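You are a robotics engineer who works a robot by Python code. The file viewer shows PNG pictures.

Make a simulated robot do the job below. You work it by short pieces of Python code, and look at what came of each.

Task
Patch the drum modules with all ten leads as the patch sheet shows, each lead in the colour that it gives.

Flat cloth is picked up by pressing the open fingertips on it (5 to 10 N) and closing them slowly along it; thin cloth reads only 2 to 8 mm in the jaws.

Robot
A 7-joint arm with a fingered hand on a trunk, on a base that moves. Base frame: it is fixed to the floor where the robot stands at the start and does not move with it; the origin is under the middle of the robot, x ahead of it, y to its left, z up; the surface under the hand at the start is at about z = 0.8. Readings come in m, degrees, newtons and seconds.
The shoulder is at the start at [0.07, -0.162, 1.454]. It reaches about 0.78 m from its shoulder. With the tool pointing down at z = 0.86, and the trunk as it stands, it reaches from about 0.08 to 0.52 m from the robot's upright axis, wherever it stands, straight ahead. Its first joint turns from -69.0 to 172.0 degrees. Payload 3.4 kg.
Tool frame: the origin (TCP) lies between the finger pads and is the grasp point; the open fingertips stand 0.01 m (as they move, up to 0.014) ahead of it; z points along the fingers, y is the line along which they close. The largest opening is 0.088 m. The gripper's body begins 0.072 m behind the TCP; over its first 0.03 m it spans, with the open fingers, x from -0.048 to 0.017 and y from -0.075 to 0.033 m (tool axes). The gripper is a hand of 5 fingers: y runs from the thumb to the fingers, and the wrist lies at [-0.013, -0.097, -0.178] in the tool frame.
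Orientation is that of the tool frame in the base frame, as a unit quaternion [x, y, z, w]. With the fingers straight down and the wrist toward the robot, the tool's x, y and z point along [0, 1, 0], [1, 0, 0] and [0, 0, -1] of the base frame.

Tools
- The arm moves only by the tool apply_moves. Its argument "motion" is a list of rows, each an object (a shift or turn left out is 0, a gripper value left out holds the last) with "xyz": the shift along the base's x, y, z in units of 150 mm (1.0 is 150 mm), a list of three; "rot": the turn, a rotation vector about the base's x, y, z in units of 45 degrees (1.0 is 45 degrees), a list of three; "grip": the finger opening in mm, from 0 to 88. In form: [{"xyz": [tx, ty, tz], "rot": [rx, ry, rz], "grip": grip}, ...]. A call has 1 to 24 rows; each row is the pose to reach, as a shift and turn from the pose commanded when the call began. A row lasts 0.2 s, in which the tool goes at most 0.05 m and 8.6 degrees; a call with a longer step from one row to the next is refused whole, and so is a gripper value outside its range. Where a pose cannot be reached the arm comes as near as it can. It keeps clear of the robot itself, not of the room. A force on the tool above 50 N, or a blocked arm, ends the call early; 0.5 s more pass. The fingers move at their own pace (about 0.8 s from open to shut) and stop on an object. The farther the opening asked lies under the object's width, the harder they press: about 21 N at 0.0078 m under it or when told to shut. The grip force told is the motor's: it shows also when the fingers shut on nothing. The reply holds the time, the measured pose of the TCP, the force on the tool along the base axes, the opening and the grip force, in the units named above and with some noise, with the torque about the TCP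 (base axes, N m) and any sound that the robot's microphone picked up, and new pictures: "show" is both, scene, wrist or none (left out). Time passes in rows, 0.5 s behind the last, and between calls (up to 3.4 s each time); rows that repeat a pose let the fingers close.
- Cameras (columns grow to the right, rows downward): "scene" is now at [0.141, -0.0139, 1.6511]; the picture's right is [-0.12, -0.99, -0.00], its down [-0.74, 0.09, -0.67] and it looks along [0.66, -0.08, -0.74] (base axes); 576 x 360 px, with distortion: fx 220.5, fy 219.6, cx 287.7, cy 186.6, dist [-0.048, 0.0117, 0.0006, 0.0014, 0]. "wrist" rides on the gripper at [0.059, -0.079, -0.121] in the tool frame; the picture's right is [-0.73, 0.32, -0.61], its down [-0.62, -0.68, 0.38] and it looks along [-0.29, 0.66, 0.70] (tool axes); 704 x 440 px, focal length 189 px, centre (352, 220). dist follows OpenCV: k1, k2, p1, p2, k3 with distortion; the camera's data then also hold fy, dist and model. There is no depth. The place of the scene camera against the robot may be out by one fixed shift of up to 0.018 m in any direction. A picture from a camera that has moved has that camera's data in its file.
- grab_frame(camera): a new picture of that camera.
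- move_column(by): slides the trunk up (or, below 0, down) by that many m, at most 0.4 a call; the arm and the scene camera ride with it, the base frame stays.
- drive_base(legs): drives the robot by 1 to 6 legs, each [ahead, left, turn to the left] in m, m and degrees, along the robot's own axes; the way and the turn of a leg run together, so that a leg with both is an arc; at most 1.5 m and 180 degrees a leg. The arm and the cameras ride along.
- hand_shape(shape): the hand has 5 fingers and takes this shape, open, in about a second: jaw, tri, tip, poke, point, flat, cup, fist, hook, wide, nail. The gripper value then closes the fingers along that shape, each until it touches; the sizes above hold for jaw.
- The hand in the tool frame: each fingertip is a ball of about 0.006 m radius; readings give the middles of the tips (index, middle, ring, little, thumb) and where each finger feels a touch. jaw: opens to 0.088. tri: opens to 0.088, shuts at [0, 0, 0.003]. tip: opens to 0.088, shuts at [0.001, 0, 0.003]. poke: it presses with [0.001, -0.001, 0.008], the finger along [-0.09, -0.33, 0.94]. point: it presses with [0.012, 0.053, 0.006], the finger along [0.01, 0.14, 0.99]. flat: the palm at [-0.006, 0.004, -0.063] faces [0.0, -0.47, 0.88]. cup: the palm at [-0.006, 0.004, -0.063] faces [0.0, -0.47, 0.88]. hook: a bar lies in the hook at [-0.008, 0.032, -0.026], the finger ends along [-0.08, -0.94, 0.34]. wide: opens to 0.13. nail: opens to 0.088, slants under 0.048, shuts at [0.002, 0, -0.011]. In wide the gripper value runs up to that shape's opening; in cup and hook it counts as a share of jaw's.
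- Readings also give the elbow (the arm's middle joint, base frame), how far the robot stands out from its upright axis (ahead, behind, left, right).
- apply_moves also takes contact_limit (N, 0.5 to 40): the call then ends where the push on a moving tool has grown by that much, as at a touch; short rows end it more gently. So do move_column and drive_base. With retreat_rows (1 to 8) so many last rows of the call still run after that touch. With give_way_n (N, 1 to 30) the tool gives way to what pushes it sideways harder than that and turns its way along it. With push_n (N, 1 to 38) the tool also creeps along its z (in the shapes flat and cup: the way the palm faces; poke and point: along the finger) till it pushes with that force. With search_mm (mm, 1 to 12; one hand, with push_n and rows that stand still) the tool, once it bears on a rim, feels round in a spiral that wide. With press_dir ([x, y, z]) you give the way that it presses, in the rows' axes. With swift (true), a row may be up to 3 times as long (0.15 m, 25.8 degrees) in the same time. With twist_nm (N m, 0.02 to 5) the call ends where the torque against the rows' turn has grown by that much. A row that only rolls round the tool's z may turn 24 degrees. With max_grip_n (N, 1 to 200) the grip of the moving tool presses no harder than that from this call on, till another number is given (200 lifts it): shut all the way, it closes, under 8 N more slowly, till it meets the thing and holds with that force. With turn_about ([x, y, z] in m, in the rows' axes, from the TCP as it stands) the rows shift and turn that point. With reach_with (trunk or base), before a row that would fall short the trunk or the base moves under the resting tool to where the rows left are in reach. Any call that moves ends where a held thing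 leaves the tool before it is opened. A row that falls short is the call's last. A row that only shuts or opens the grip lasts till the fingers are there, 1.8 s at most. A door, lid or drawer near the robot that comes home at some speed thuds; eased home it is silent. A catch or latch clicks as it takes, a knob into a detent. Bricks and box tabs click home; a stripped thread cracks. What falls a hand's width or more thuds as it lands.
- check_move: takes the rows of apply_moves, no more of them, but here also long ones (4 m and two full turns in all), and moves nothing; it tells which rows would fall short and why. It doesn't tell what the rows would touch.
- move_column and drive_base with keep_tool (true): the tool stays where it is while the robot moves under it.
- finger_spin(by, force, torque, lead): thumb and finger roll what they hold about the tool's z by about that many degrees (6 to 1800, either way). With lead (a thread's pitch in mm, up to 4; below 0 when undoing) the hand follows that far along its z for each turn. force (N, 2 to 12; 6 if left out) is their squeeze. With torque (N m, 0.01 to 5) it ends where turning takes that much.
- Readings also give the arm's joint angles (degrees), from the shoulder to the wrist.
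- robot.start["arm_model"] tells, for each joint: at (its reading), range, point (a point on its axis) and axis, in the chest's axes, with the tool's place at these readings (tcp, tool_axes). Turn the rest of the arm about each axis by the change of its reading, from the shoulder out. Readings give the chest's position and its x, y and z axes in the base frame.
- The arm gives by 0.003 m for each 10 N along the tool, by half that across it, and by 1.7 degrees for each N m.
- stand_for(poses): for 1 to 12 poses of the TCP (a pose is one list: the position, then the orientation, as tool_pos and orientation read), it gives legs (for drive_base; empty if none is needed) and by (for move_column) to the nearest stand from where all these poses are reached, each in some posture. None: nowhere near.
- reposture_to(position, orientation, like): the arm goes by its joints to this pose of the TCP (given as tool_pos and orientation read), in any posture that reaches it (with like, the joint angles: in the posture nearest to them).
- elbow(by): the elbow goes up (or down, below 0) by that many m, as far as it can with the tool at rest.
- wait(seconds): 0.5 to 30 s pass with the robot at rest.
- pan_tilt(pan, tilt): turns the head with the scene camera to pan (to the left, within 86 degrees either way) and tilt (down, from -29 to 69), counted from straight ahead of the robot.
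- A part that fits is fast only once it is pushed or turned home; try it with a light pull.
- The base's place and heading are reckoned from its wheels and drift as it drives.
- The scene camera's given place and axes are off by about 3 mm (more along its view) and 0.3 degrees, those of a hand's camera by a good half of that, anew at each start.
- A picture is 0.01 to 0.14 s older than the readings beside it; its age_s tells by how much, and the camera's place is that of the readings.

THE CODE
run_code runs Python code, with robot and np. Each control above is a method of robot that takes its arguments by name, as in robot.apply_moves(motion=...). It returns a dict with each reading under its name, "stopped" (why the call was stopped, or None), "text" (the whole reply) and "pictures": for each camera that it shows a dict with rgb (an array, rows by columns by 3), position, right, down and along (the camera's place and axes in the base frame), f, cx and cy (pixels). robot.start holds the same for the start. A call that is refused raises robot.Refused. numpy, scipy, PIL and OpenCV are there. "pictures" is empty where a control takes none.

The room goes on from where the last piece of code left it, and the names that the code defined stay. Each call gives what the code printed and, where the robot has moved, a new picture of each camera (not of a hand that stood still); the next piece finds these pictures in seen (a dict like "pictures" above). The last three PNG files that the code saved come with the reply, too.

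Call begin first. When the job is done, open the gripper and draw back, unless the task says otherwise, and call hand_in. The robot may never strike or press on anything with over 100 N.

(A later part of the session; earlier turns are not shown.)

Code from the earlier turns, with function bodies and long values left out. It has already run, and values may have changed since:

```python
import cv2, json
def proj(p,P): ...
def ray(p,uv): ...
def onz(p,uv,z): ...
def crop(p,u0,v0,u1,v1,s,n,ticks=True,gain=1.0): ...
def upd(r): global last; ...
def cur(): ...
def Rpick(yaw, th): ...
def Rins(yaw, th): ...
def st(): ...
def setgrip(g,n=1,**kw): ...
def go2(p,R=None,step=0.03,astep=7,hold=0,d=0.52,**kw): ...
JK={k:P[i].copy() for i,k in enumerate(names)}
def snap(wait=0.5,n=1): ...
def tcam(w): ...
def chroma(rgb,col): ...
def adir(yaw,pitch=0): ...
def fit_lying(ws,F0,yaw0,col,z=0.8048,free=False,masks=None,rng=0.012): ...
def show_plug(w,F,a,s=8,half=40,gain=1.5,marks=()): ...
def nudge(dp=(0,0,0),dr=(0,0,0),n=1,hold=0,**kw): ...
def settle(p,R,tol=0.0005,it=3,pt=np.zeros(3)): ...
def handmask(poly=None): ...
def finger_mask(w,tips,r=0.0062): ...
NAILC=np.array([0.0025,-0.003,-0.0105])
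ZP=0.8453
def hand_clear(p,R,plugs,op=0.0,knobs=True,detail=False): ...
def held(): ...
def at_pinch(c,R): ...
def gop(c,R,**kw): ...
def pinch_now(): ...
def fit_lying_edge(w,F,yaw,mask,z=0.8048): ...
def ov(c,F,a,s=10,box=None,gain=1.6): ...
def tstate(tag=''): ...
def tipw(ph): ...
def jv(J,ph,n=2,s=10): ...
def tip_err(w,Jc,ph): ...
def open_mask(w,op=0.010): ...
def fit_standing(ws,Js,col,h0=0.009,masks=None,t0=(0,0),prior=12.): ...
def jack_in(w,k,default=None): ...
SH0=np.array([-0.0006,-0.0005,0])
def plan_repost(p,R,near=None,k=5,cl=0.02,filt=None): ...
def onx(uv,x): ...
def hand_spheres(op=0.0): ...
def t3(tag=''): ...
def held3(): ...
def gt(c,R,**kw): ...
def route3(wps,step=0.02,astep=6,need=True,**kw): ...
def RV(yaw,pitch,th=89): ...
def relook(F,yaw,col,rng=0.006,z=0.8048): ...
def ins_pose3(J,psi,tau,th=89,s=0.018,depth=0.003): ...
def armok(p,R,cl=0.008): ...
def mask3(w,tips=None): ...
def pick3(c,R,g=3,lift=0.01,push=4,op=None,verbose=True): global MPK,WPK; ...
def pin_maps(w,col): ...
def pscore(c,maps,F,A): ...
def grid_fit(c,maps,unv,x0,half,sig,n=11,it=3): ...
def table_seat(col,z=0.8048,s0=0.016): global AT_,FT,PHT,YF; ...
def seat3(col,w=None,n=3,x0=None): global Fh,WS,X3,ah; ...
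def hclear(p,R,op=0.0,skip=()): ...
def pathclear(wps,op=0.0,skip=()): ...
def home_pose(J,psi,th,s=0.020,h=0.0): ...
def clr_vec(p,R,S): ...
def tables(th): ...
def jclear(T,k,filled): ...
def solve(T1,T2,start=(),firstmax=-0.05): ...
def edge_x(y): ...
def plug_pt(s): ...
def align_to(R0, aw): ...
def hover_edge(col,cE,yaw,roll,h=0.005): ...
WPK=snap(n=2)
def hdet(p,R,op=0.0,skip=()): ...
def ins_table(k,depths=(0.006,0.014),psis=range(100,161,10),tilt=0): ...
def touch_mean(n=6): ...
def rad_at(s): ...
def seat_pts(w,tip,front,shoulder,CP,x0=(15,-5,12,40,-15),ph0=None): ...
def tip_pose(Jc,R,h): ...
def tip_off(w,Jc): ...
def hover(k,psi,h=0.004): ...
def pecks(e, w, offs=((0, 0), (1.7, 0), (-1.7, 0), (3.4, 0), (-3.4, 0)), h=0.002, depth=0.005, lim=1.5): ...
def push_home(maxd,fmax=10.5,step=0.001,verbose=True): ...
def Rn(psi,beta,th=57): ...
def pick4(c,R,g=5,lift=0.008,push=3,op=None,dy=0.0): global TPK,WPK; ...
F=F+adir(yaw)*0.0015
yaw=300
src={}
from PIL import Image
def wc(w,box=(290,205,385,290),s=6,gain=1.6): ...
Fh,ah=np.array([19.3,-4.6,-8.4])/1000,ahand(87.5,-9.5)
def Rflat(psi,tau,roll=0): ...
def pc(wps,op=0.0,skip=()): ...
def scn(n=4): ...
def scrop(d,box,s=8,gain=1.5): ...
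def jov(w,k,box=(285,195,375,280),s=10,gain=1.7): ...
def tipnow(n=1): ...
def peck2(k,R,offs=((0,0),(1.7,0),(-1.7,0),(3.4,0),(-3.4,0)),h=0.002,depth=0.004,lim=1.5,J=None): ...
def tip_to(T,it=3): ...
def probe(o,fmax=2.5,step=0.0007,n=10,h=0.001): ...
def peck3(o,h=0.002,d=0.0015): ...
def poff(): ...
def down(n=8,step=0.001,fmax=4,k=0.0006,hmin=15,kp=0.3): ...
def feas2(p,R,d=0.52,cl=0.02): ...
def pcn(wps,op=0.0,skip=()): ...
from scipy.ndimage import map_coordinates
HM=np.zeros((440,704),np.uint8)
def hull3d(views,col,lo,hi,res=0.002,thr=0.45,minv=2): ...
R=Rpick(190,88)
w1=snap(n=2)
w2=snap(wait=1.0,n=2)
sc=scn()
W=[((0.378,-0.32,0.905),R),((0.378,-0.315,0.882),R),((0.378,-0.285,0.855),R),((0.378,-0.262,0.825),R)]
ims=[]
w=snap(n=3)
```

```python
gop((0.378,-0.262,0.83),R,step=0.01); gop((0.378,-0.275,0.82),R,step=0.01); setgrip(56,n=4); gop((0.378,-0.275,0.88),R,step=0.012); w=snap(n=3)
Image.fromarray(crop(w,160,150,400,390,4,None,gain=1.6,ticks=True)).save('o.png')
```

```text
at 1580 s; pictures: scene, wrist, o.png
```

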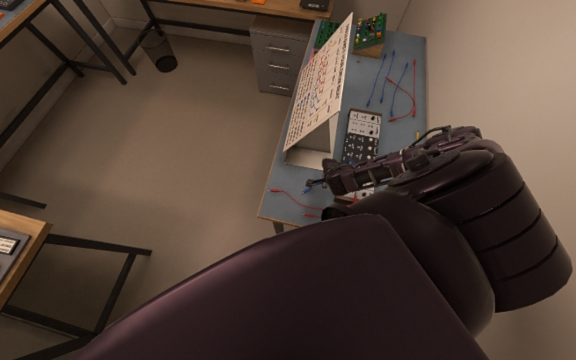

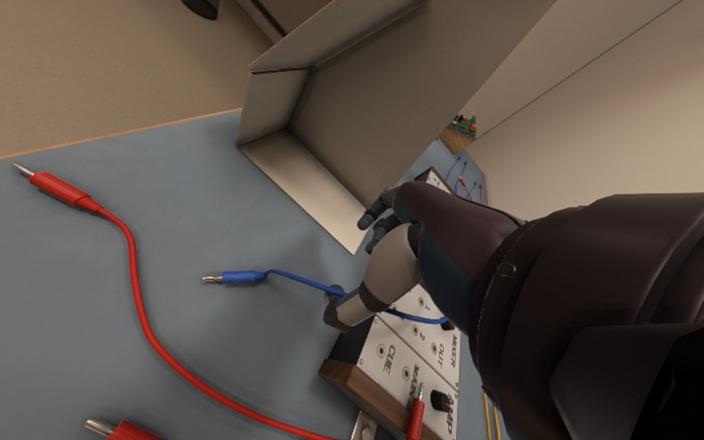

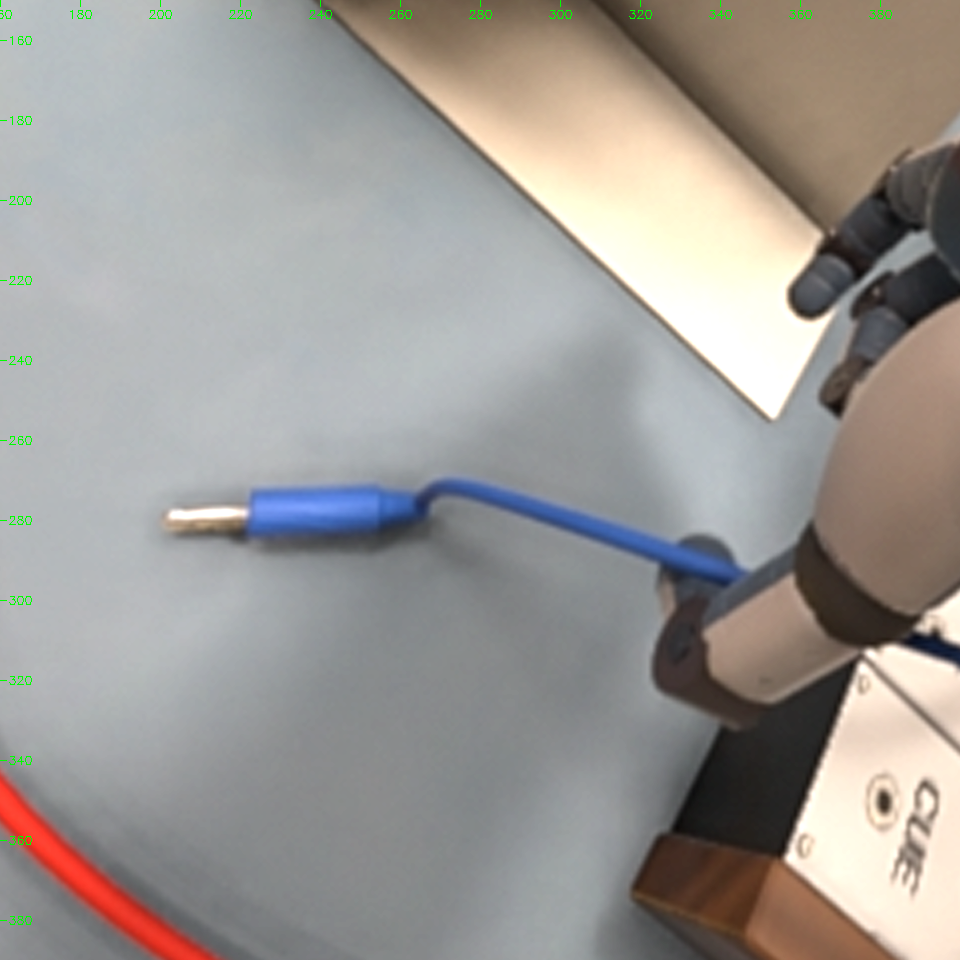

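```python
gop((0.378,-0.28,0.845),R,step=0.01); setgrip(86,n=4); gop((0.38,-0.305,0.83),R,step=0.01); w0=snap(); gop((0.38,-0.315,0.89),R,step=0.012); w=snap(n=3)
Image.fromarray(np.hstack([crop(x,160,150,400,390,3,None,gain=1.6,ticks=True) for x in (w0,w)])).save('o.png')
```

```text
at 1590 s; pictures: scene, wrist, o.png
```

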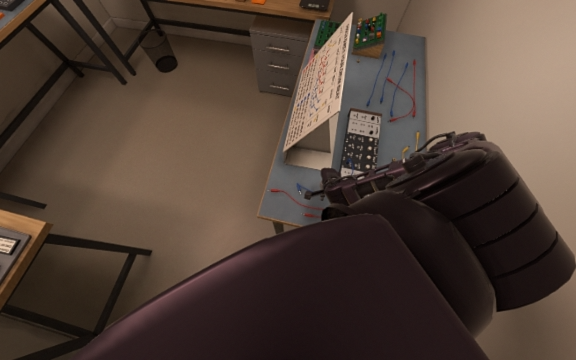

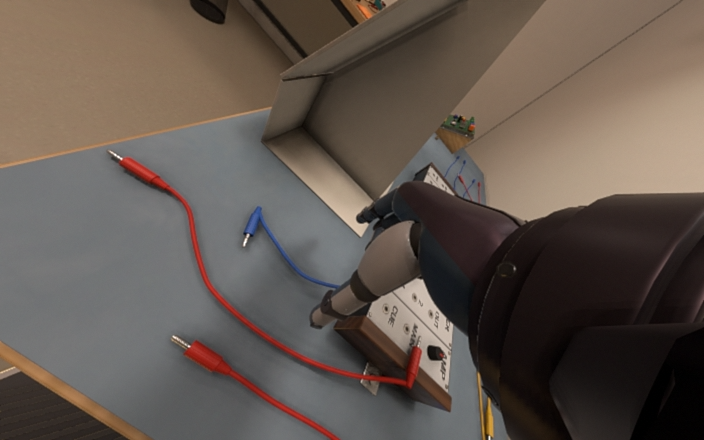

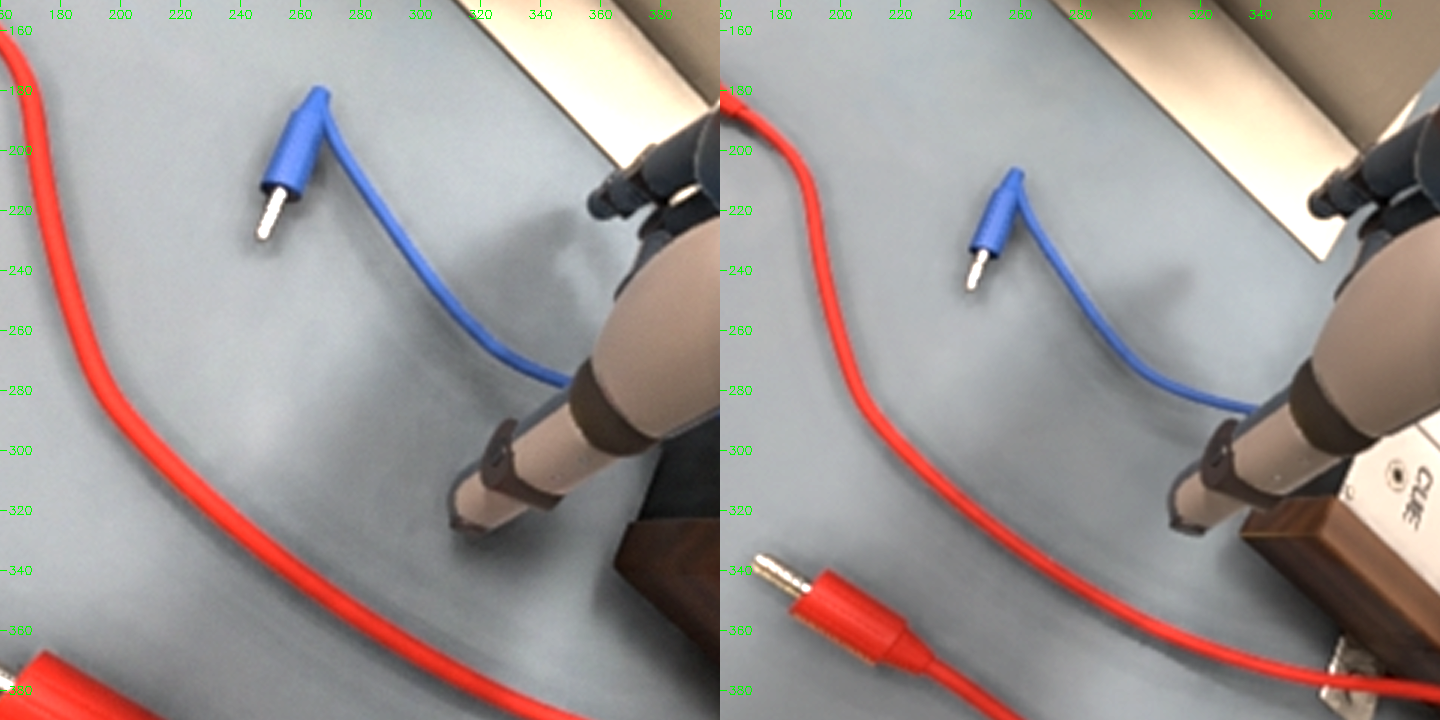

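```python
def topv(w,c,half=0.05,z=0.8045,px=0.00015,gain=1.5):
    # +x up, +y left
    n=int(2*half/px); g=(np.arange(n)-n/2)*px; X,Y=np.meshgrid(c[0]-g,c[1]-g,indexing='ij'); uv=proj(w,np.c_[X.ravel(),Y.ravel(),np.full(n*n,z)]).astype(np.float32).reshape(n,n,2)
    im=np.clip(cv2.remap(w['rgb'],uv[...,0],uv[...,1],cv2.INTER_CUBIC)*float(gain),0,255).astype(np.uint8); stp=0.02 if half<0.09 else 0.05
    for x in np.arange(np.ceil((c[0]-half)/stp)*stp,c[0]+half,stp):
        r=int(n/2+(c[0]-x)/px); cv2.line(im,(0,r),(12,r),(255,255,0),1); cv2.putText(im,'%.2f'%x,(14,r+4),0,0.45,(255,255,0),1)
    for y in np.arange(np.ceil((c[1]-half)/stp)*stp,c[1]+half,stp):
        r=int(n/2+(c[1]-y)/px); cv2.line(im,(r,0),(r,12),(255,255,0),1); cv2.putText(im,'%.2f'%y,(r-20,26),0,0.45,(255,255,0),1)
    return im
def from_px(w,front,root,col,z=0.8048,rng=0.004):
    A=np.ravel(onz(w,np.array(front,float),z)); B=np.ravel(onz(w,np.array(root,float),z)); yaw=np.degrees(np.arctan2(*(A-B)[[1,0]]))%360
    F,yaw,pit,rms=fit_lying(w,A,yaw,col,z=z,masks=[HM],rng=rng); print('  plug',np.round(F,4),'yaw %.1f rms %.2f'%(yaw,rms)); return F,yaw
F,yaw=from_px(w,(249,233),(259,207),'b')
Image.fromarray(np.hstack([topv(w,F,0.048),show_plug(w,F,adir(yaw))])).save('o.png')
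print([(y,feas2(at_pinch(F,Rpick(y,84)),Rpick(y,84))) for y in range(280,350,10)])
```

```text
Traceback (most recent call last):
  File "code209", line 13, in <module>
    F,yaw=from_px(w,(249,233),(259,207),'b')
          ~~~~~~~^^^^^^^^^^^^^^^^^^^^^^^^^^^
  File "code209", line 12, in from_px
    F,yaw,pit,rms=fit_lying(w,A,yaw,col,z=z,masks=[HM],rng=rng); print('  plug',np.round(F,4),'yaw %.1f rms %.2f'%(yaw,rms)); return F,yaw
                  ~~~~~~~~~^^^^^^^^^^^^^^^^^^^^^^^^^^^^^^^^^^^^
numpy._core._exceptions._UFuncOutputCastingError: Cannot cast ufunc 'bitwise_and' output from dtype('uint8') to dtype('bool') with casting rule 'same_kind'
at 1590 s; pictures: none, as the robot has not moved
```

```python
HM2=HM>0
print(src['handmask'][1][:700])
HM=handmask()
def hull3d(views,col,lo,hi,res=0.002,thr=0.45,minv=2):
    G=np.stack(np.meshgrid(*[np.arange(a,b,res) for a,b in zip(lo,hi)],indexing='ij'),-1).reshape(-1,3); ok=np.ones(len(G),bool); nv=np.zeros(len(G))
    for w in views:
        ch=cv2.dilate(chroma(w['rgb'],col).astype(np.float32),np.ones((2,2),np.uint8)); idx=np.where(ok)[0]; uv=proj(w,G[idx])
        ins=(uv[:,0]>0)&(uv[:,0]<703)&(uv[:,1]>0)&(uv[:,1]<439)&((G[idx]-w['position'])@w['along']>0.02); q=np.clip(uv,0,[703,439]).astype(int)
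        vis=ins&~HM2[q[:,1],q[:,0]]; val=map_coordinates(ch,[uv[:,1],uv[:,0]],order=1)
        ok[idx[vis&(val<thr)]]=False; nv[idx[vis]]+=1
    return G[ok&(nv>=minv)]
F,yaw=from_px(w,(249,233),(259,207),'b')
Image.fromarray(np.hstack([cv2.resize(topv(w,F,0.048),(640,640)),show_plug(w,F,adir(yaw))])).save('o.png')
print([(y,feas2(at_pinch(F,Rpick(y,84)),Rpick(y,84))) for y in range(280,350,10)])
```

```text
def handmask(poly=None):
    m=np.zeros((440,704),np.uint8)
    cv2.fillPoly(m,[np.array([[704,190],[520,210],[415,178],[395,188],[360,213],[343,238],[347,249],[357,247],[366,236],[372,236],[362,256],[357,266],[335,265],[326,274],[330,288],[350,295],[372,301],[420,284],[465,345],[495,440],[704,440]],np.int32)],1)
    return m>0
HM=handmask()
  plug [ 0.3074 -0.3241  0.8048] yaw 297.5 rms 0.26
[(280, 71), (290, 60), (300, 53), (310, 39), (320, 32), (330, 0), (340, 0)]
at 1590 s; pictures: o.png
```

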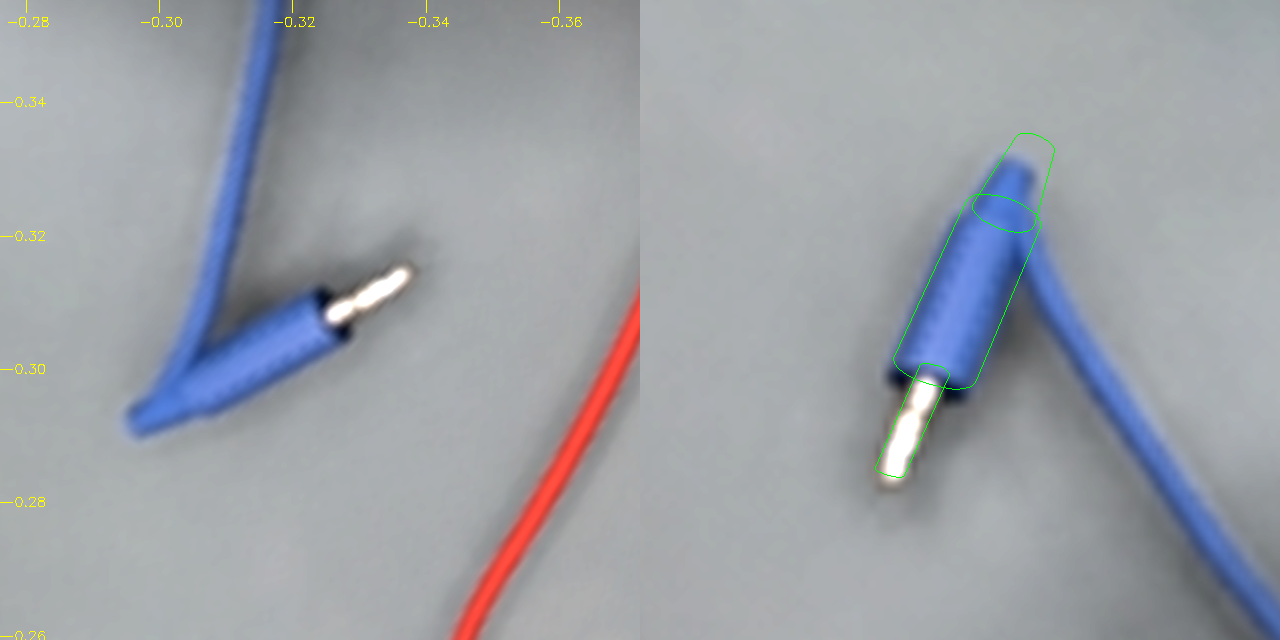

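```python
def pickU(F,yaw,col,s=0.017,th=84,op=19,g=5,dy=0.0,look=True,z=0.8048,lift=0.008):
    global WPK,FPK,YPK
    R=Rpick(yaw,th); c=F-adir(yaw)*s; pt=c-R.apply([0.002,dy,-0.0082])
    go2(pt+[0,0,0.035],R,grip=op)
    if look:
        go2(pt+[0,0,0.018],R); F,yaw,w=relook(F,yaw,col,rng=0.004,z=z); R=Rpick(yaw,th); c=F-adir(yaw)*s; pt=c-R.apply([0.002,dy,-0.0082]); globals()['IML']=show_plug(w,F,adir(yaw),s=6)
    FPK,YPK=F,yaw
    go2(pt+[0,0,0.008],R,step=0.006); settle(pt+[0,0,0.007],R,tol=0.0007,it=2)
    r=nudge([0,0,-0.011],n=5,contact_limit=2.5)
    upd(robot.apply_moves(motion=[{}]*4,push_n=2.5,press_dir=[0,0,-1])); print('  down %.1f'%((cur()[0][2]-pt[2])*1000),end='')
    upd(robot.apply_moves(motion=[{'grip':0}]*4,push_n=2.5,press_dir=[0,0,-1],max_grip_n=g)); tstate('  shut %.1f'%((cur()[0][2]-pt[2])*1000))
    WPK=snap(wait=0,n=2)
    r=nudge([0,0,lift],n=3,hold=2); tstate('  lift')
    return r['stopped'] is None and held()
setgrip(17,n=4)
gop((0.34,-0.32,0.90),Rpick(245,86))
print(pickU(F,yaw,'b',s=0.008,op=17)); w=snap(n=2)
Image.fromarray(np.hstack([IML,crop(WPK,300,210,380,290,6,None,gain=1.6,ticks=False),crop(w,300,210,380,290,6,None,gain=1.6,ticks=False)])).save('o.png'); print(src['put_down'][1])
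```

```text
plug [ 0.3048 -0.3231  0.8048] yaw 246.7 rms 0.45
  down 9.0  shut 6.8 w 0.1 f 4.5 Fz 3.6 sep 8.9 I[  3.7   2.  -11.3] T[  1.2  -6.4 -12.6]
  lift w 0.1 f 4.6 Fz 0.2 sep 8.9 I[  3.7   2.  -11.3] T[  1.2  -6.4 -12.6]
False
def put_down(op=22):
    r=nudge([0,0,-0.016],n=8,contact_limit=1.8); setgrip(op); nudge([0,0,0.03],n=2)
at 1609 s; pictures: scene, wrist, o.png
```

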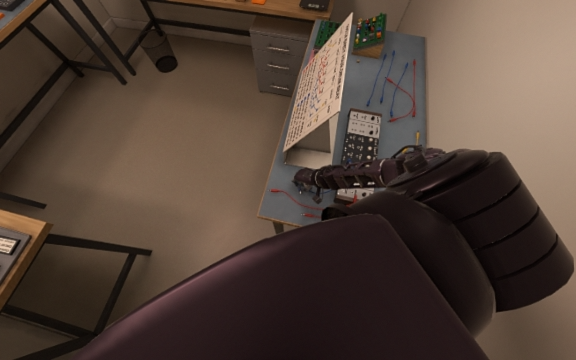

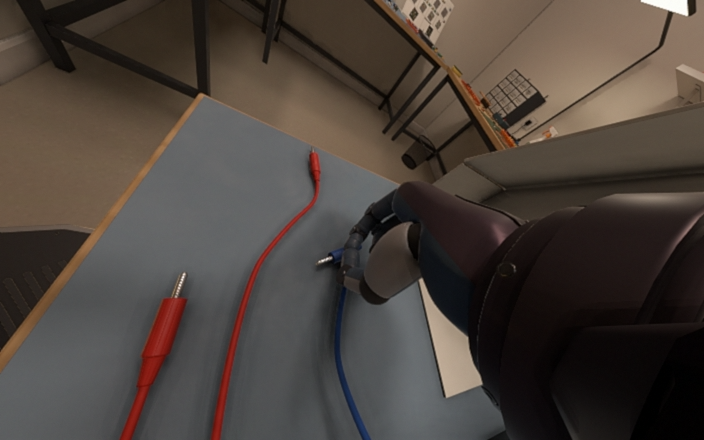

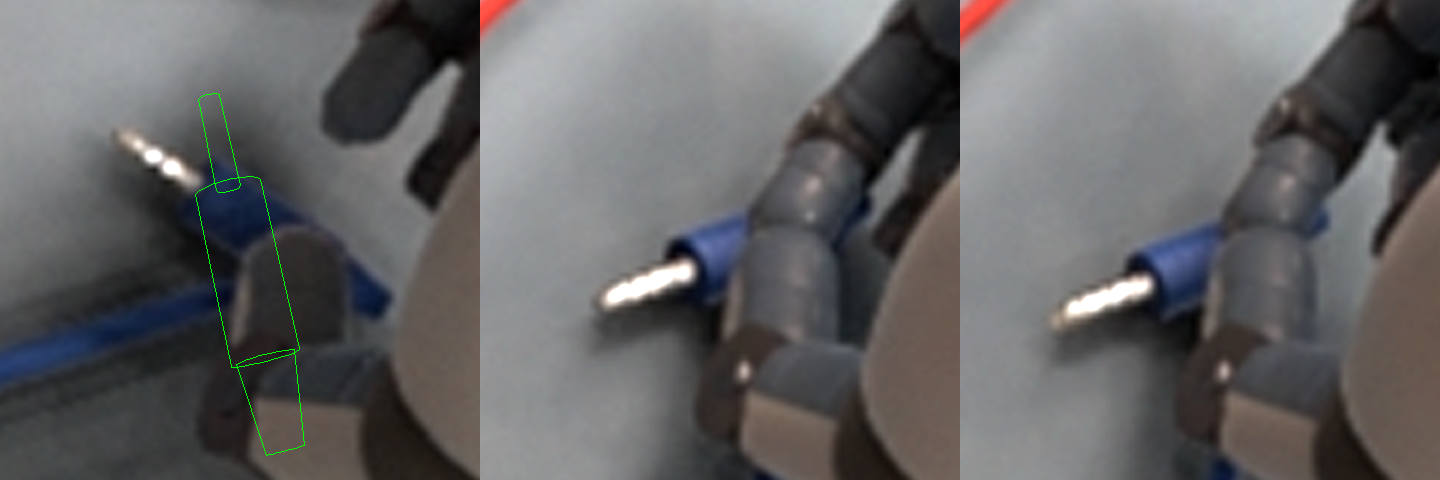

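```python
def fmask(w):
    T=np.array(w['tips'])[[0,4]]; m=finger_mask(w,T); c=tcam(w); mm=m.astype(np.uint8)
    for q,r in ((T[1]+[0,-0.012,-0.005],0.008),(T[1]+[0.002,-0.016,-0.02],0.009),(T[0]+[0.002,0.010,-0.010],0.007),(T[0],0.006)):
        uv=proj(c,q)[0]; cv2.circle(mm,(int(uv[0]),int(uv[1])),int(c['f']*r/((q-c['position'])@c['along']))+1,1,-1)
    return mm>0
def look2(F,yaw,col,z=0.8048,rng=0.004,n=2):
    w=snap(n=n); m=fmask(w); F2,y2,pit,rms=fit_lying(w,F,yaw,col,z=z,masks=[m],rng=rng)
    try: F3,y3=fit_lying_edge(w,F2,y2,m,z=z)
    except Exception as e: F3,y3=F2,y2
    print('  plug',np.round(F2,4),'yaw %.1f rms %.2f'%(y2,rms),'| edge',np.round((F3-F2)*1000,1)[:2],'%.1f'%(y3-y2)); globals()['IML']=show_plug(w,F2,adir(y2),s=6); return F2,y2,rms,w
def pickU(F,yaw,col,s=0.017,th=84,op=19,g=5,dy=0.0,look=True,z=0.8048,lift=0.008,go=True):
    global WPK,FPK,YPK
    R=Rpick(yaw,th); c=F-adir(yaw)*s; pt=c-R.apply([0.002,dy,-0.0082])
    if look:
        pl=F-adir(yaw)*0.036-R.apply([0.002,dy,-0.0082])+[0,0,0.016]
        go2(pl+[0,0,0.02],R,grip=op); go2(pl,R); F2,y2,rms,w=look2(F,yaw,col,z=z)
        if np.linalg.norm(F2-F)>0.005 or abs((y2-yaw+180)%360-180)>12 or rms>0.36: print('  fit differs'); return None
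        F,yaw=F2,y2; R=Rpick(yaw,th); c=F-adir(yaw)*s; pt=c-R.apply([0.002,dy,-0.0082])
    FPK,YPK=F,yaw
    if not go: return None
    go2(pt+[0,0,0.015],R,grip=op); go2(pt+[0,0,0.008],R,step=0.006); settle(pt+[0,0,0.007],R,tol=0.0007,it=2)
    r=nudge([0,0,-0.011],n=5,contact_limit=2.5)
    upd(robot.apply_moves(motion=[{}]*4,push_n=2.5,press_dir=[0,0,-1])); dz=(cur()[0][2]-pt[2])*1000; print('  down %.1f'%dz,end='')
    if dz>3.5: print(' stands on something'); WPK=snap(n=2); nudge([0,0,0.015],n=3); return False
    upd(robot.apply_moves(motion=[{'grip':0}]*4,push_n=2.5,press_dir=[0,0,-1],max_grip_n=g)); tstate('  shut %.1f'%((cur()[0][2]-pt[2])*1000))
    WPK=snap(wait=0,n=2)
    r=nudge([0,0,lift],n=3,hold=2); tstate('  lift')
    return r['stopped'] is None and held()
nudge([0,0,0.012],n=2); setgrip(17,n=4)
print(pickU(F,yaw,'b',s=0.008,op=17,go=False)); Image.fromarray(IML).save('o.png')
```

```text
plug [ 0.3114 -0.3245  0.8048] yaw 299.7 rms 0.31 | edge [-0. -1.] 1.1
None
at 1617 s; pictures: scene, wrist, o.png
```

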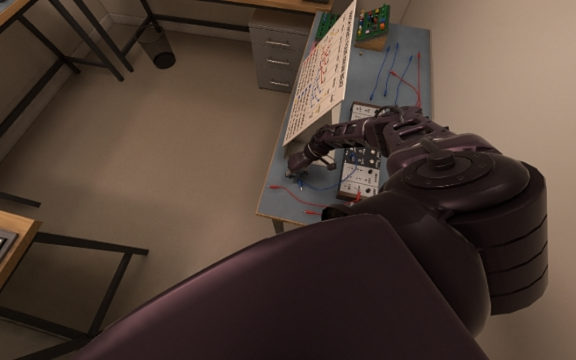

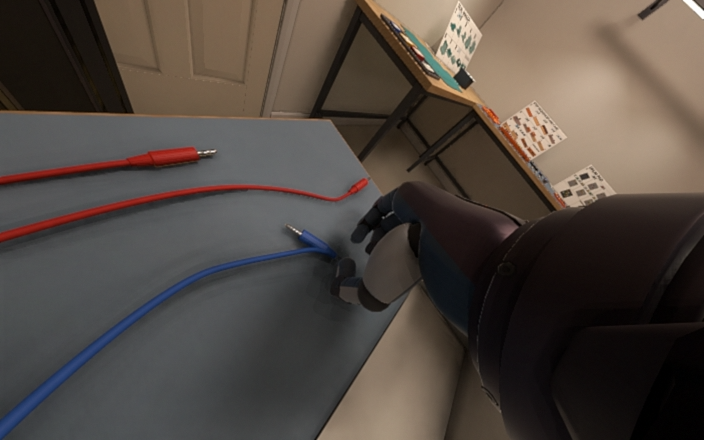

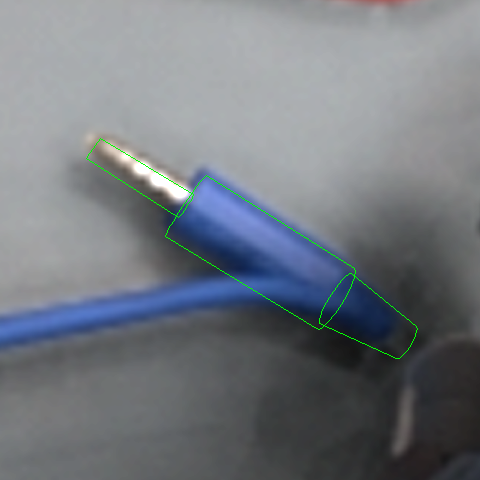

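```python
F=FPK+np.array([-0.001,-0.0008,0]); yaw=YPK
ok=pickU(F,yaw,'b',s=0.0075,op=17,look=False); ims=[crop(WPK,280,190,400,310,4,None,gain=1.6,ticks=False)]
if ok:
    c=pinch_now(); gop(c+[0.01,-0.02,0.004],Rpick(240,84),step=0.01,astep=5); w=snap(n=2); tstate(); ims.append(crop(w,280,190,400,310,4,None,gain=1.6,ticks=False))
Image.fromarray(np.hstack(ims)).save('o.png')
```

```text
down 1.4  shut 0.6 w 7.0 f 5.0 Fz 2.7 sep 17.6 I[  2.9   6.  -11.2] T[  1.5 -11.5 -12.2] t0[-0.6 -3.6  0.7] t4[1.3 4.7 1.7]
  lift w 6.4 f 4.7 Fz -0.2 sep 17.7 I[  2.9   6.  -11.2] T[  1.7 -11.6 -12.3] t0[-1.1 -3.3  1.3] t4[1.3 4.7 0.9]
 w 6.4 f 4.9 Fz -0.2 sep 17.7 I[  2.9   6.  -11.2] T[  1.7 -11.6 -12.3] t0[ 0.  -3.6  0.3] t4[1.8 4.3 0.9]
at 1633 s; pictures: scene, wrist, o.png
```

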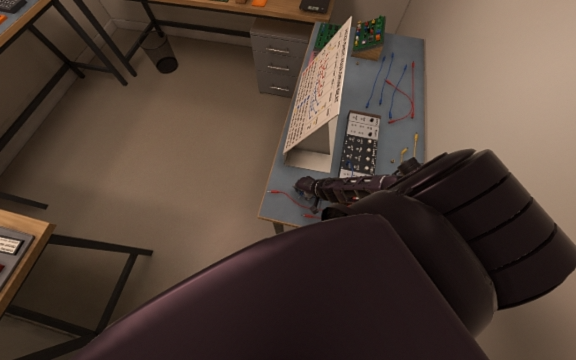

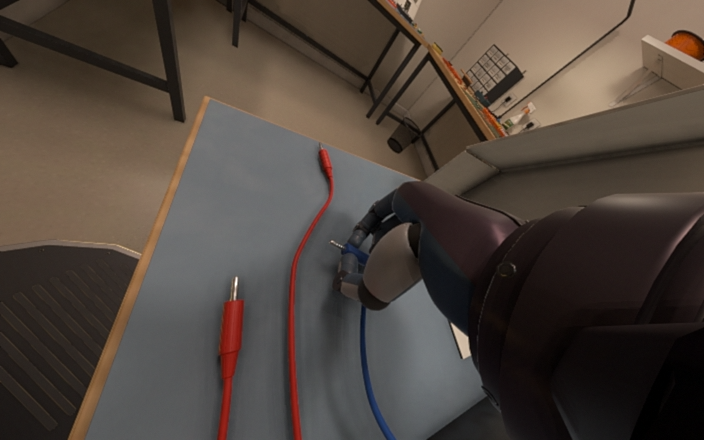

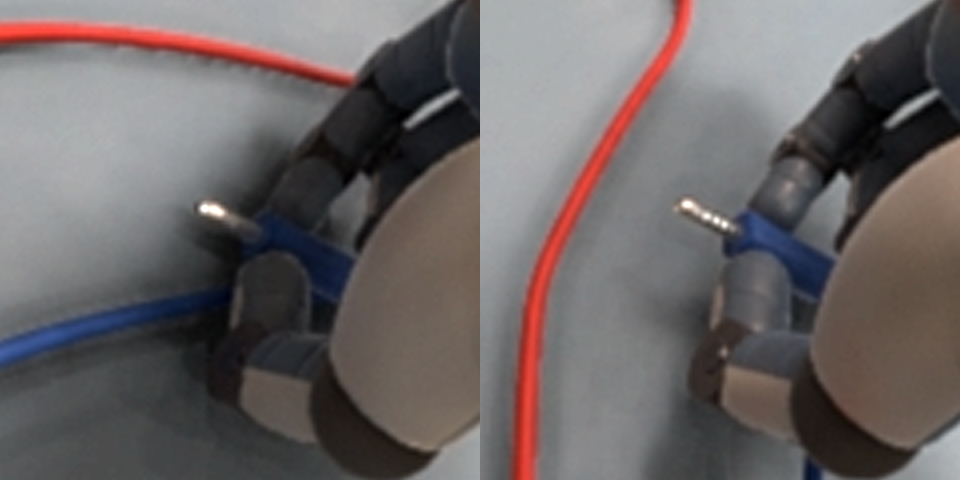

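```python
def putU(op=17,up=0.025):
    r=nudge([0,0,-0.018],n=9,contact_limit=1.8); p,R_=cur(); setgrip(op,n=3); nudge([0,0,up],n=3); return p,R_
p_,R_=putU(); F=p_+R_.apply([0.008,-0.002,-0.008]); F[2]=0.8048; yaw=240
print(pickU(F,yaw,'b',op=17,go=False)); Image.fromarray(IML).save('o.png')
```

```text
plug [ 0.3125 -0.3419  0.8048] yaw 250.2 rms 0.23 | edge [-0.4 -0.3] -1.8
None
at 1640 s; pictures: scene, wrist, o.png
```

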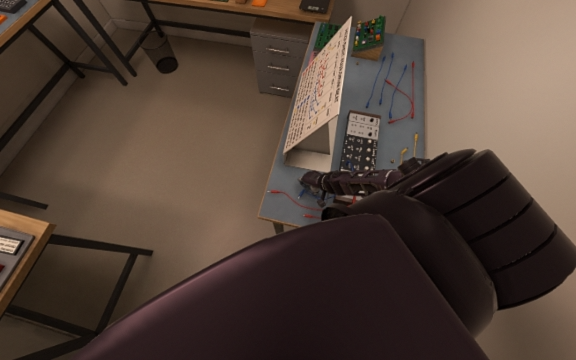

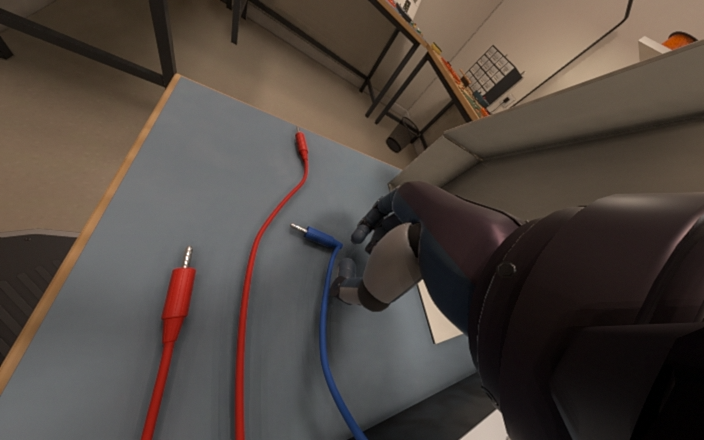

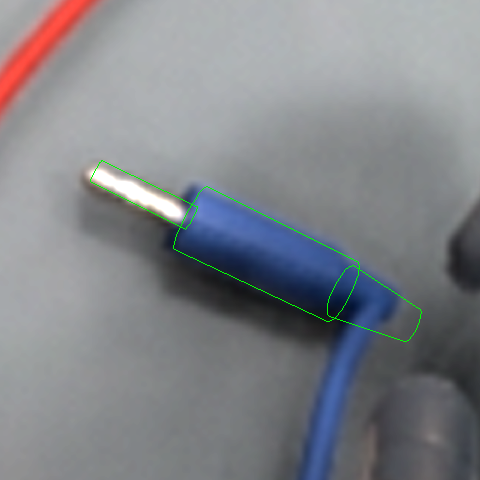

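```python
F=FPK+np.array([-0.0004,-0.0006,0]); yaw=YPK-1
ok=pickU(F,yaw,'b',s=0.0185,op=17,th=82,look=False)
im=table_seat('b'); w=snap(n=2)
Image.fromarray(np.hstack([im,cv2.resize(wc(w),(429,384))])).save('o.png')
def instab(k,psis=range(100,160,10),taus=(66,72,78),h=0.023):
    for psi in psis:
        row=[]
        for tau in taus:
            R=Rins(psi,tau); p=JK[k]+[0,0,h]-R.apply(NAILC); d=hdet(p,R,skip=(k,)); d.pop('tips'); kk=min(d,key=d.get); row.append('%d: %3d %-5s r%d'%(tau,d[kk]*1000,kk,feas2(p,R)))
        print(psi,' | '.join(row))
instab('M2')
```

```text
down -1.7  shut -1.6 w 6.2 f 4.1 Fz 1.5 sep 18.0 I[  3.3   7.1 -11. ] T[  1.7 -10.8 -12.3] t0[-2.  -3.7 -0.2] t4[0.7 3.5 2.6]
  lift w 5.9 f 4.9 Fz -0.1 sep 18.0 I[  3.3   7.1 -11. ] T[  1.7 -10.8 -12.3] t0[-1.7 -4.1  1.4] t4[0.8 4.3 1.3]
  on table: front [19.1 -5.2 -7.4] theta 82.0 phi -8.7 tip [32.8 -7.3 -5.5] score 1.17
100 66:  15 knob  r58 | 72:   9 knob  r54 | 78:   3 knob  r48
110 66:  14 knob  r61 | 72:   8 knob  r60 | 78:   2 knob  r53
120 66:  15 knob  r55 | 72:   9 knob  r52 | 78:   3 knob  r45
130 66:  16 case  r49 | 72:  12 knob  r43 | 78:   8 knob  r34
140 66:  15 knob  r34 | 72:  11 knob  r25 | 78:   5 knob  r14
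150 66:  14 knob  r20 | 72:   9 knob  r6 | 78:   4 knob  r4
at 1650 s; pictures: scene, wrist, o.png
```

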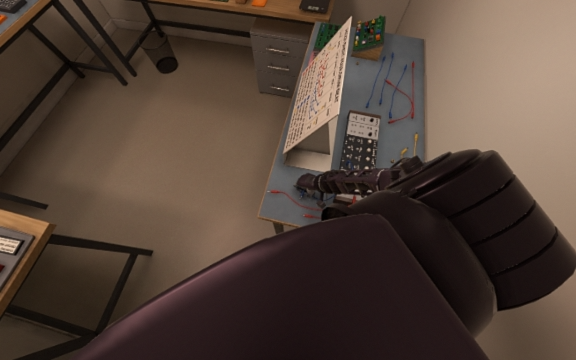

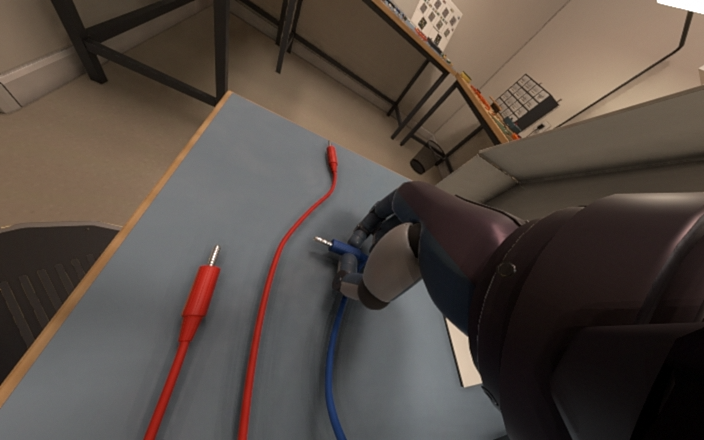

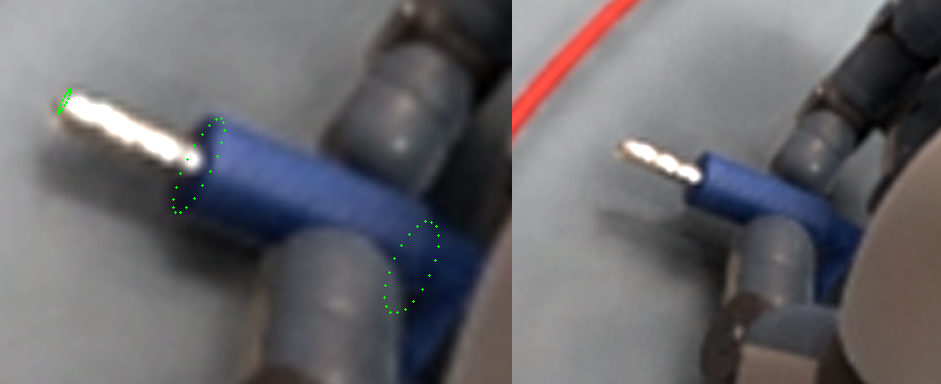

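```python
def seatU(w,col,th,z0=-0.0085,x0=(18.5,-4.5,-7),half=(5,4,10),free=False):
    global Fh,ah,XS
    c=tcam(w)
    def unv(G):
        T=np.radians(G[:,3] if G.shape[1]>3 else np.full(len(G),th)); P=np.radians(G[:,2]); A=np.c_[np.sin(T)*np.cos(P),np.sin(P),np.cos(T)*np.cos(P)]
        F=np.c_[G[:,0]/1000,G[:,1]/1000,z0+(G[:,0]/1000-0.0025)*A[:,2]/A[:,0]]; return F,A
    x,sc=grid_fit(c,pin_maps(w,col),unv,list(x0),list(half),[4,4,8],n=15)
    Fh,ah=[v[0] for v in unv(x[None])]; XS=x
    print('  seat front',np.round(Fh*1000,1),'phi %.1f'%x[2],'tip',np.round((Fh+ah*0.014)*1000,1),'y at pinch %.1f'%((Fh-ah*(Fh[0]-0.0025)/ah[0])[1]*1000),'score %.2f'%sc)
    return ov(c,Fh,ah,s=7,box=(305,222,369,274))
def sov(w,s=7): return ov(tcam(w),Fh,ah,s=s,box=(305,222,369,274))
ims=[seatU(w,'b',82)]
R=Rins(130,72); pB=tip_pose(JK['M2']+SH0,R,0.03); c=pinch_now()
W=[(at_pinch((0.34,-0.32,0.89),Rpick(270,82)),Rpick(270,82)),(at_pinch((0.38,-0.31,0.94),Rins(115,40)),Rins(115,40)),(at_pinch((0.44,-0.28,0.955),R),R),(pB+[0,0,0.025],R),(pB,R)]
print(pc(W))
for p_,R_ in W:
    go2(p_,R_,step=0.02); w=snap(n=2); ims.append(sov(w)); tstate()
    if not held(): break
st(); Image.fromarray(np.vstack([np.hstack(ims[:3]),np.hstack((ims[3:]+[ims[0]*0]*3)[:3])])).save('o.png')
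sc=scn(); Image.fromarray(scrop(sc,(290,115,410,215),8)).save('s.png')
```

```text
seat front [18.6 -4.6 -6.2] phi -9.3 tip [32.3 -6.9 -4.3] y at pinch -1.9 score 1.30
[(0.0319, 'table'), (0.0741, 'sheet'), (0.0675, 'case'), (0.0644, 'case'), (0.0465, 'knob')]
 w 5.9 f 5.0 Fz -0.1 sep 18.0 I[  3.3   7.1 -11. ] T[  1.7 -10.8 -12.3] t0[-1.2 -4.3  0.7] t4[1.1 4.  1.4]
 w 5.8 f 4.2 Fz -0.4 sep 18.0 I[  3.3   7.1 -11. ] T[  1.7 -10.8 -12.3] t0[-1.6 -3.7  0.2] t4[1.1 4.5 1.7]
 w 5.8 f 5.2 Fz -0.1 sep 18.0 I[  3.3   7.1 -11. ] T[  1.7 -10.8 -12.3] t0[-1.1 -3.3  0.2] t4[1.  5.1 2. ]
 w 5.8 f 4.9 Fz -0.1 sep 18.0 I[  3.3   7.1 -11. ] T[  1.7 -10.8 -12.3] t0[-1.4 -4.4  1.3] t4[1.4 4.7 2. ]
 w 5.8 f 5.1 Fz 0.2 sep 18.0 I[  3.3   7.1 -11. ] T[  1.7 -10.8 -12.3] t0[-1.3 -3.8  1.7] t4[0.9 4.2 1.4]
t 1662.4 p [0.4807, -0.2546, 0.9035] F [0.1, -0.5, 0.6] grip 0.0058 5.1 J [-25.5, 32.2, 18.1, 52.5, -41.6, 73.3, -29.4] elb [0.6312, -0.5015, 1.1598] chest z 1.403 clr 0.086
at 1662 s; pictures: scene, wrist, o.png, s.png
```

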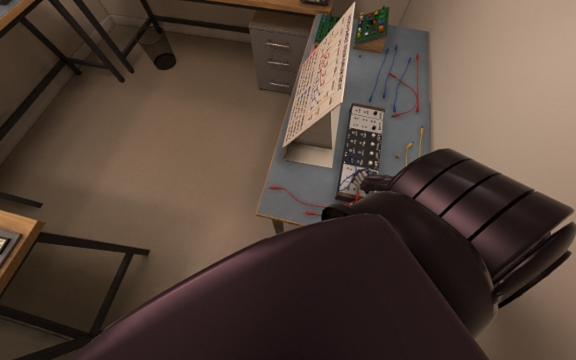

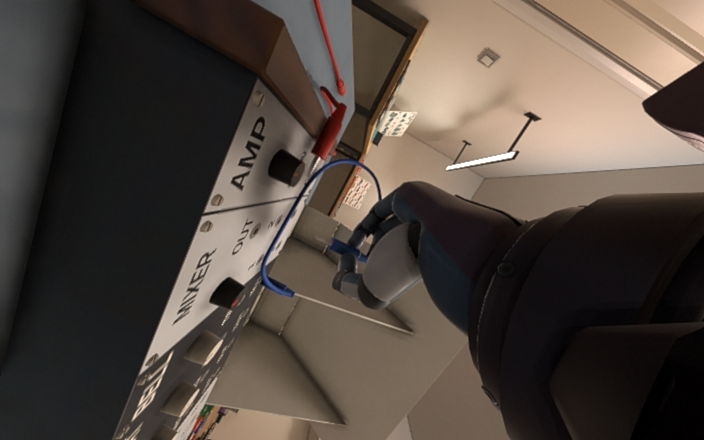

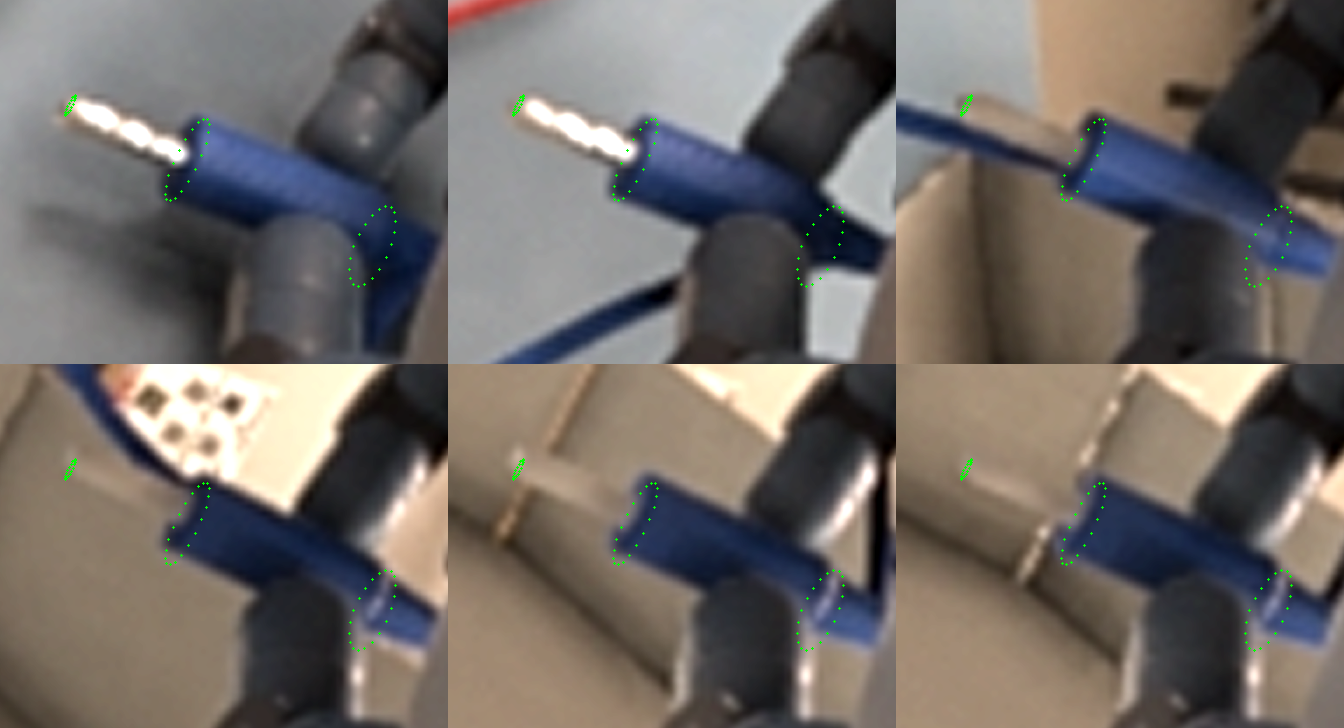

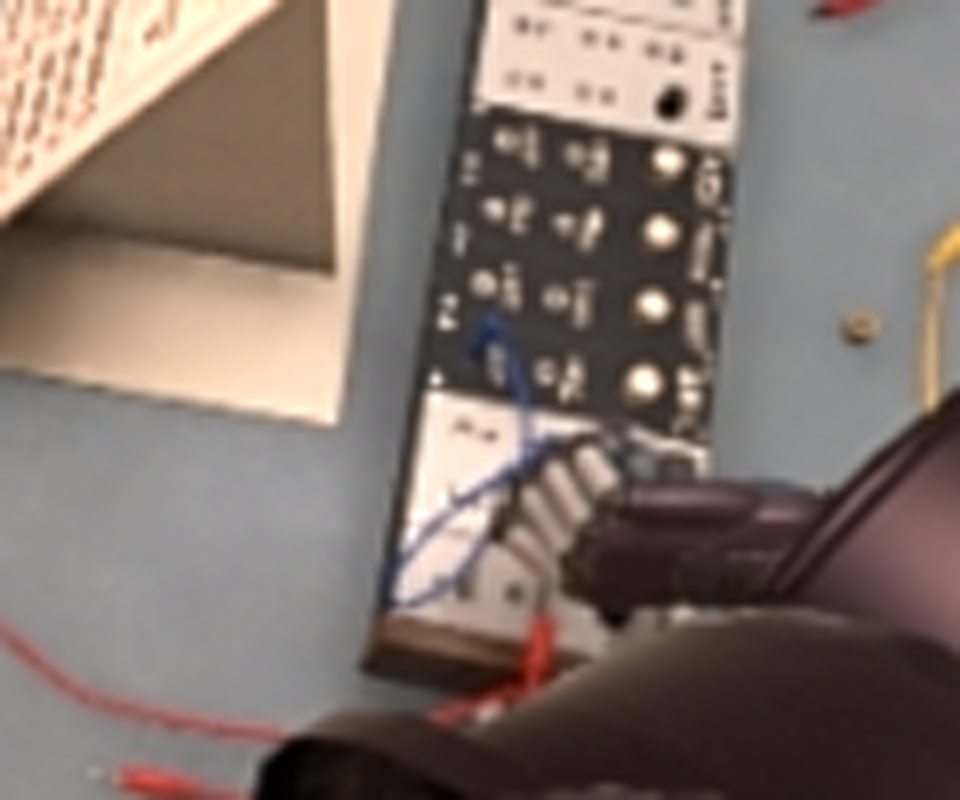

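```python
import time; t0=time.time()
PAIRS=[('CLK','IN','y'),('MO','MAIN','y'),('A','ST','r'),('B','BT','r'),('C','KT','r'),('D','HT','r'),('KO','M1','b'),('SO','M3','b'),('HO','M4','b'),('BO','M2','b')]
KS=[k for a,b,c in PAIRS for k in (a,b)]; PSI=np.arange(20,181,5); 
def ctab(k,psi,tau,h,op=0.003):
    R=Rins(psi,tau); p=JK[k]+[0,0,h]-R.apply(NAILC); S=hand_spheres(op); P=p+R.apply(S[:,:3])
    d=hand_clear(p,R,{j:JK[j][:2] for j in KS if j!=k},op,detail=True)
    lo=np.array([0.4425,-0.336,0.7]); hi=np.array([0.575,0.088,ZP]); dd=np.linalg.norm(P-np.clip(P,lo,hi),axis=1)-S[:,3]
    stat=min(dd[S[:,2]<-0.025].min(),d['knob'],d['sheet'],d['wall'],(P[:,2]-S[:,3]).min()-0.805)
    return stat,np.array([d.get(j,1.0) for j in KS]),p,R
TAB={}
for tau,h in ((72,0.023),(66,0.023),(60,0.023),(54,0.023),(50,0.0135),(40,0.0135)):
    for k in KS:
        S_=[];D_=[]
        for psi in PSI:
            s_,d_,p,R_=ctab(k,psi,tau,h)
            if s_>0.002 and feas2(p,R_)<3: s_=-0.05
            S_.append(s_);D_.append(d_)
        TAB[k,tau]=(np.array(S_),np.array(D_))
    print(tau,time.time()-t0)
for k in KS: print(k,[(tau,int(PSI[TAB[k,tau][0]>0.004].min()),int(PSI[TAB[k,tau][0]>0.004].max())) if (TAB[k,tau][0]>0.004).any() else (tau,None) for tau in (72,66,60,50)])
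```

```text
72 5.130022048950195
66 10.788848400115967
60 17.76821780204773
54 23.064845085144043
50 28.632294416427612
40 35.30694770812988
CLK [(72, 100, 120), (66, 100, 120), (60, 45, 115), (50, 40, 75)]
IN [(72, 90, 125), (66, 85, 120), (60, 35, 120), (50, 55, 120)]
MO [(72, 20, 145), (66, 20, 150), (60, 20, 160), (50, 50, 140)]
MAIN [(72, 25, 160), (66, 20, 165), (60, 20, 175), (50, 20, 180)]
A [(72, 100, 125), (66, 100, 125), (60, 45, 125), (50, 40, 125)]
ST [(72, 20, 140), (66, 20, 140), (60, 20, 140), (50, 20, 145)]
B [(72, 100, 130), (66, 100, 130), (60, 40, 130), (50, 35, 130)]
BT [(72, 20, 145), (66, 20, 150), (60, 20, 155), (50, 20, 160)]
C [(72, 120, 130), (66, 120, 130), (60, 75, 130), (50, 55, 125)]
KT [(72, 100, 135), (66, 100, 135), (60, 30, 135), (50, 25, 135)]
D [(72, 120, 135), (66, 115, 135), (60, 75, 135), (50, 50, 135)]
HT [(72, 20, 145), (66, 20, 145), (60, 20, 150), (50, 20, 150)]
KO [(72, 120, 140), (66, 115, 140), (60, 70, 140), (50, 50, 140)]
M1 [(72, 20, 150), (66, 20, 155), (60, 20, 160), (50, 20, 165)]
SO [(72, 120, 145), (66, 115, 145), (60, 70, 145), (50, 50, 150)]
M3 [(72, 20, 155), (66, 20, 155), (60, 20, 165), (50, 20, 175)]
HO [(72, 120, 150), (66, 115, 150), (60, 25, 155), (50, 25, 155)]
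M4 [(72, 20, 160), (66, 20, 165), (60, 20, 175), (50, 20, 180)]
BO [(72, 20, 155), (66, 20, 155), (60, 20, 160), (50, 20, 165)]
M2 [(72, 20, 155), (66, 20, 160), (60, 20, 165), (50, 20, 175)]
at 1662 s; pictures: none, as the robot has not moved
```

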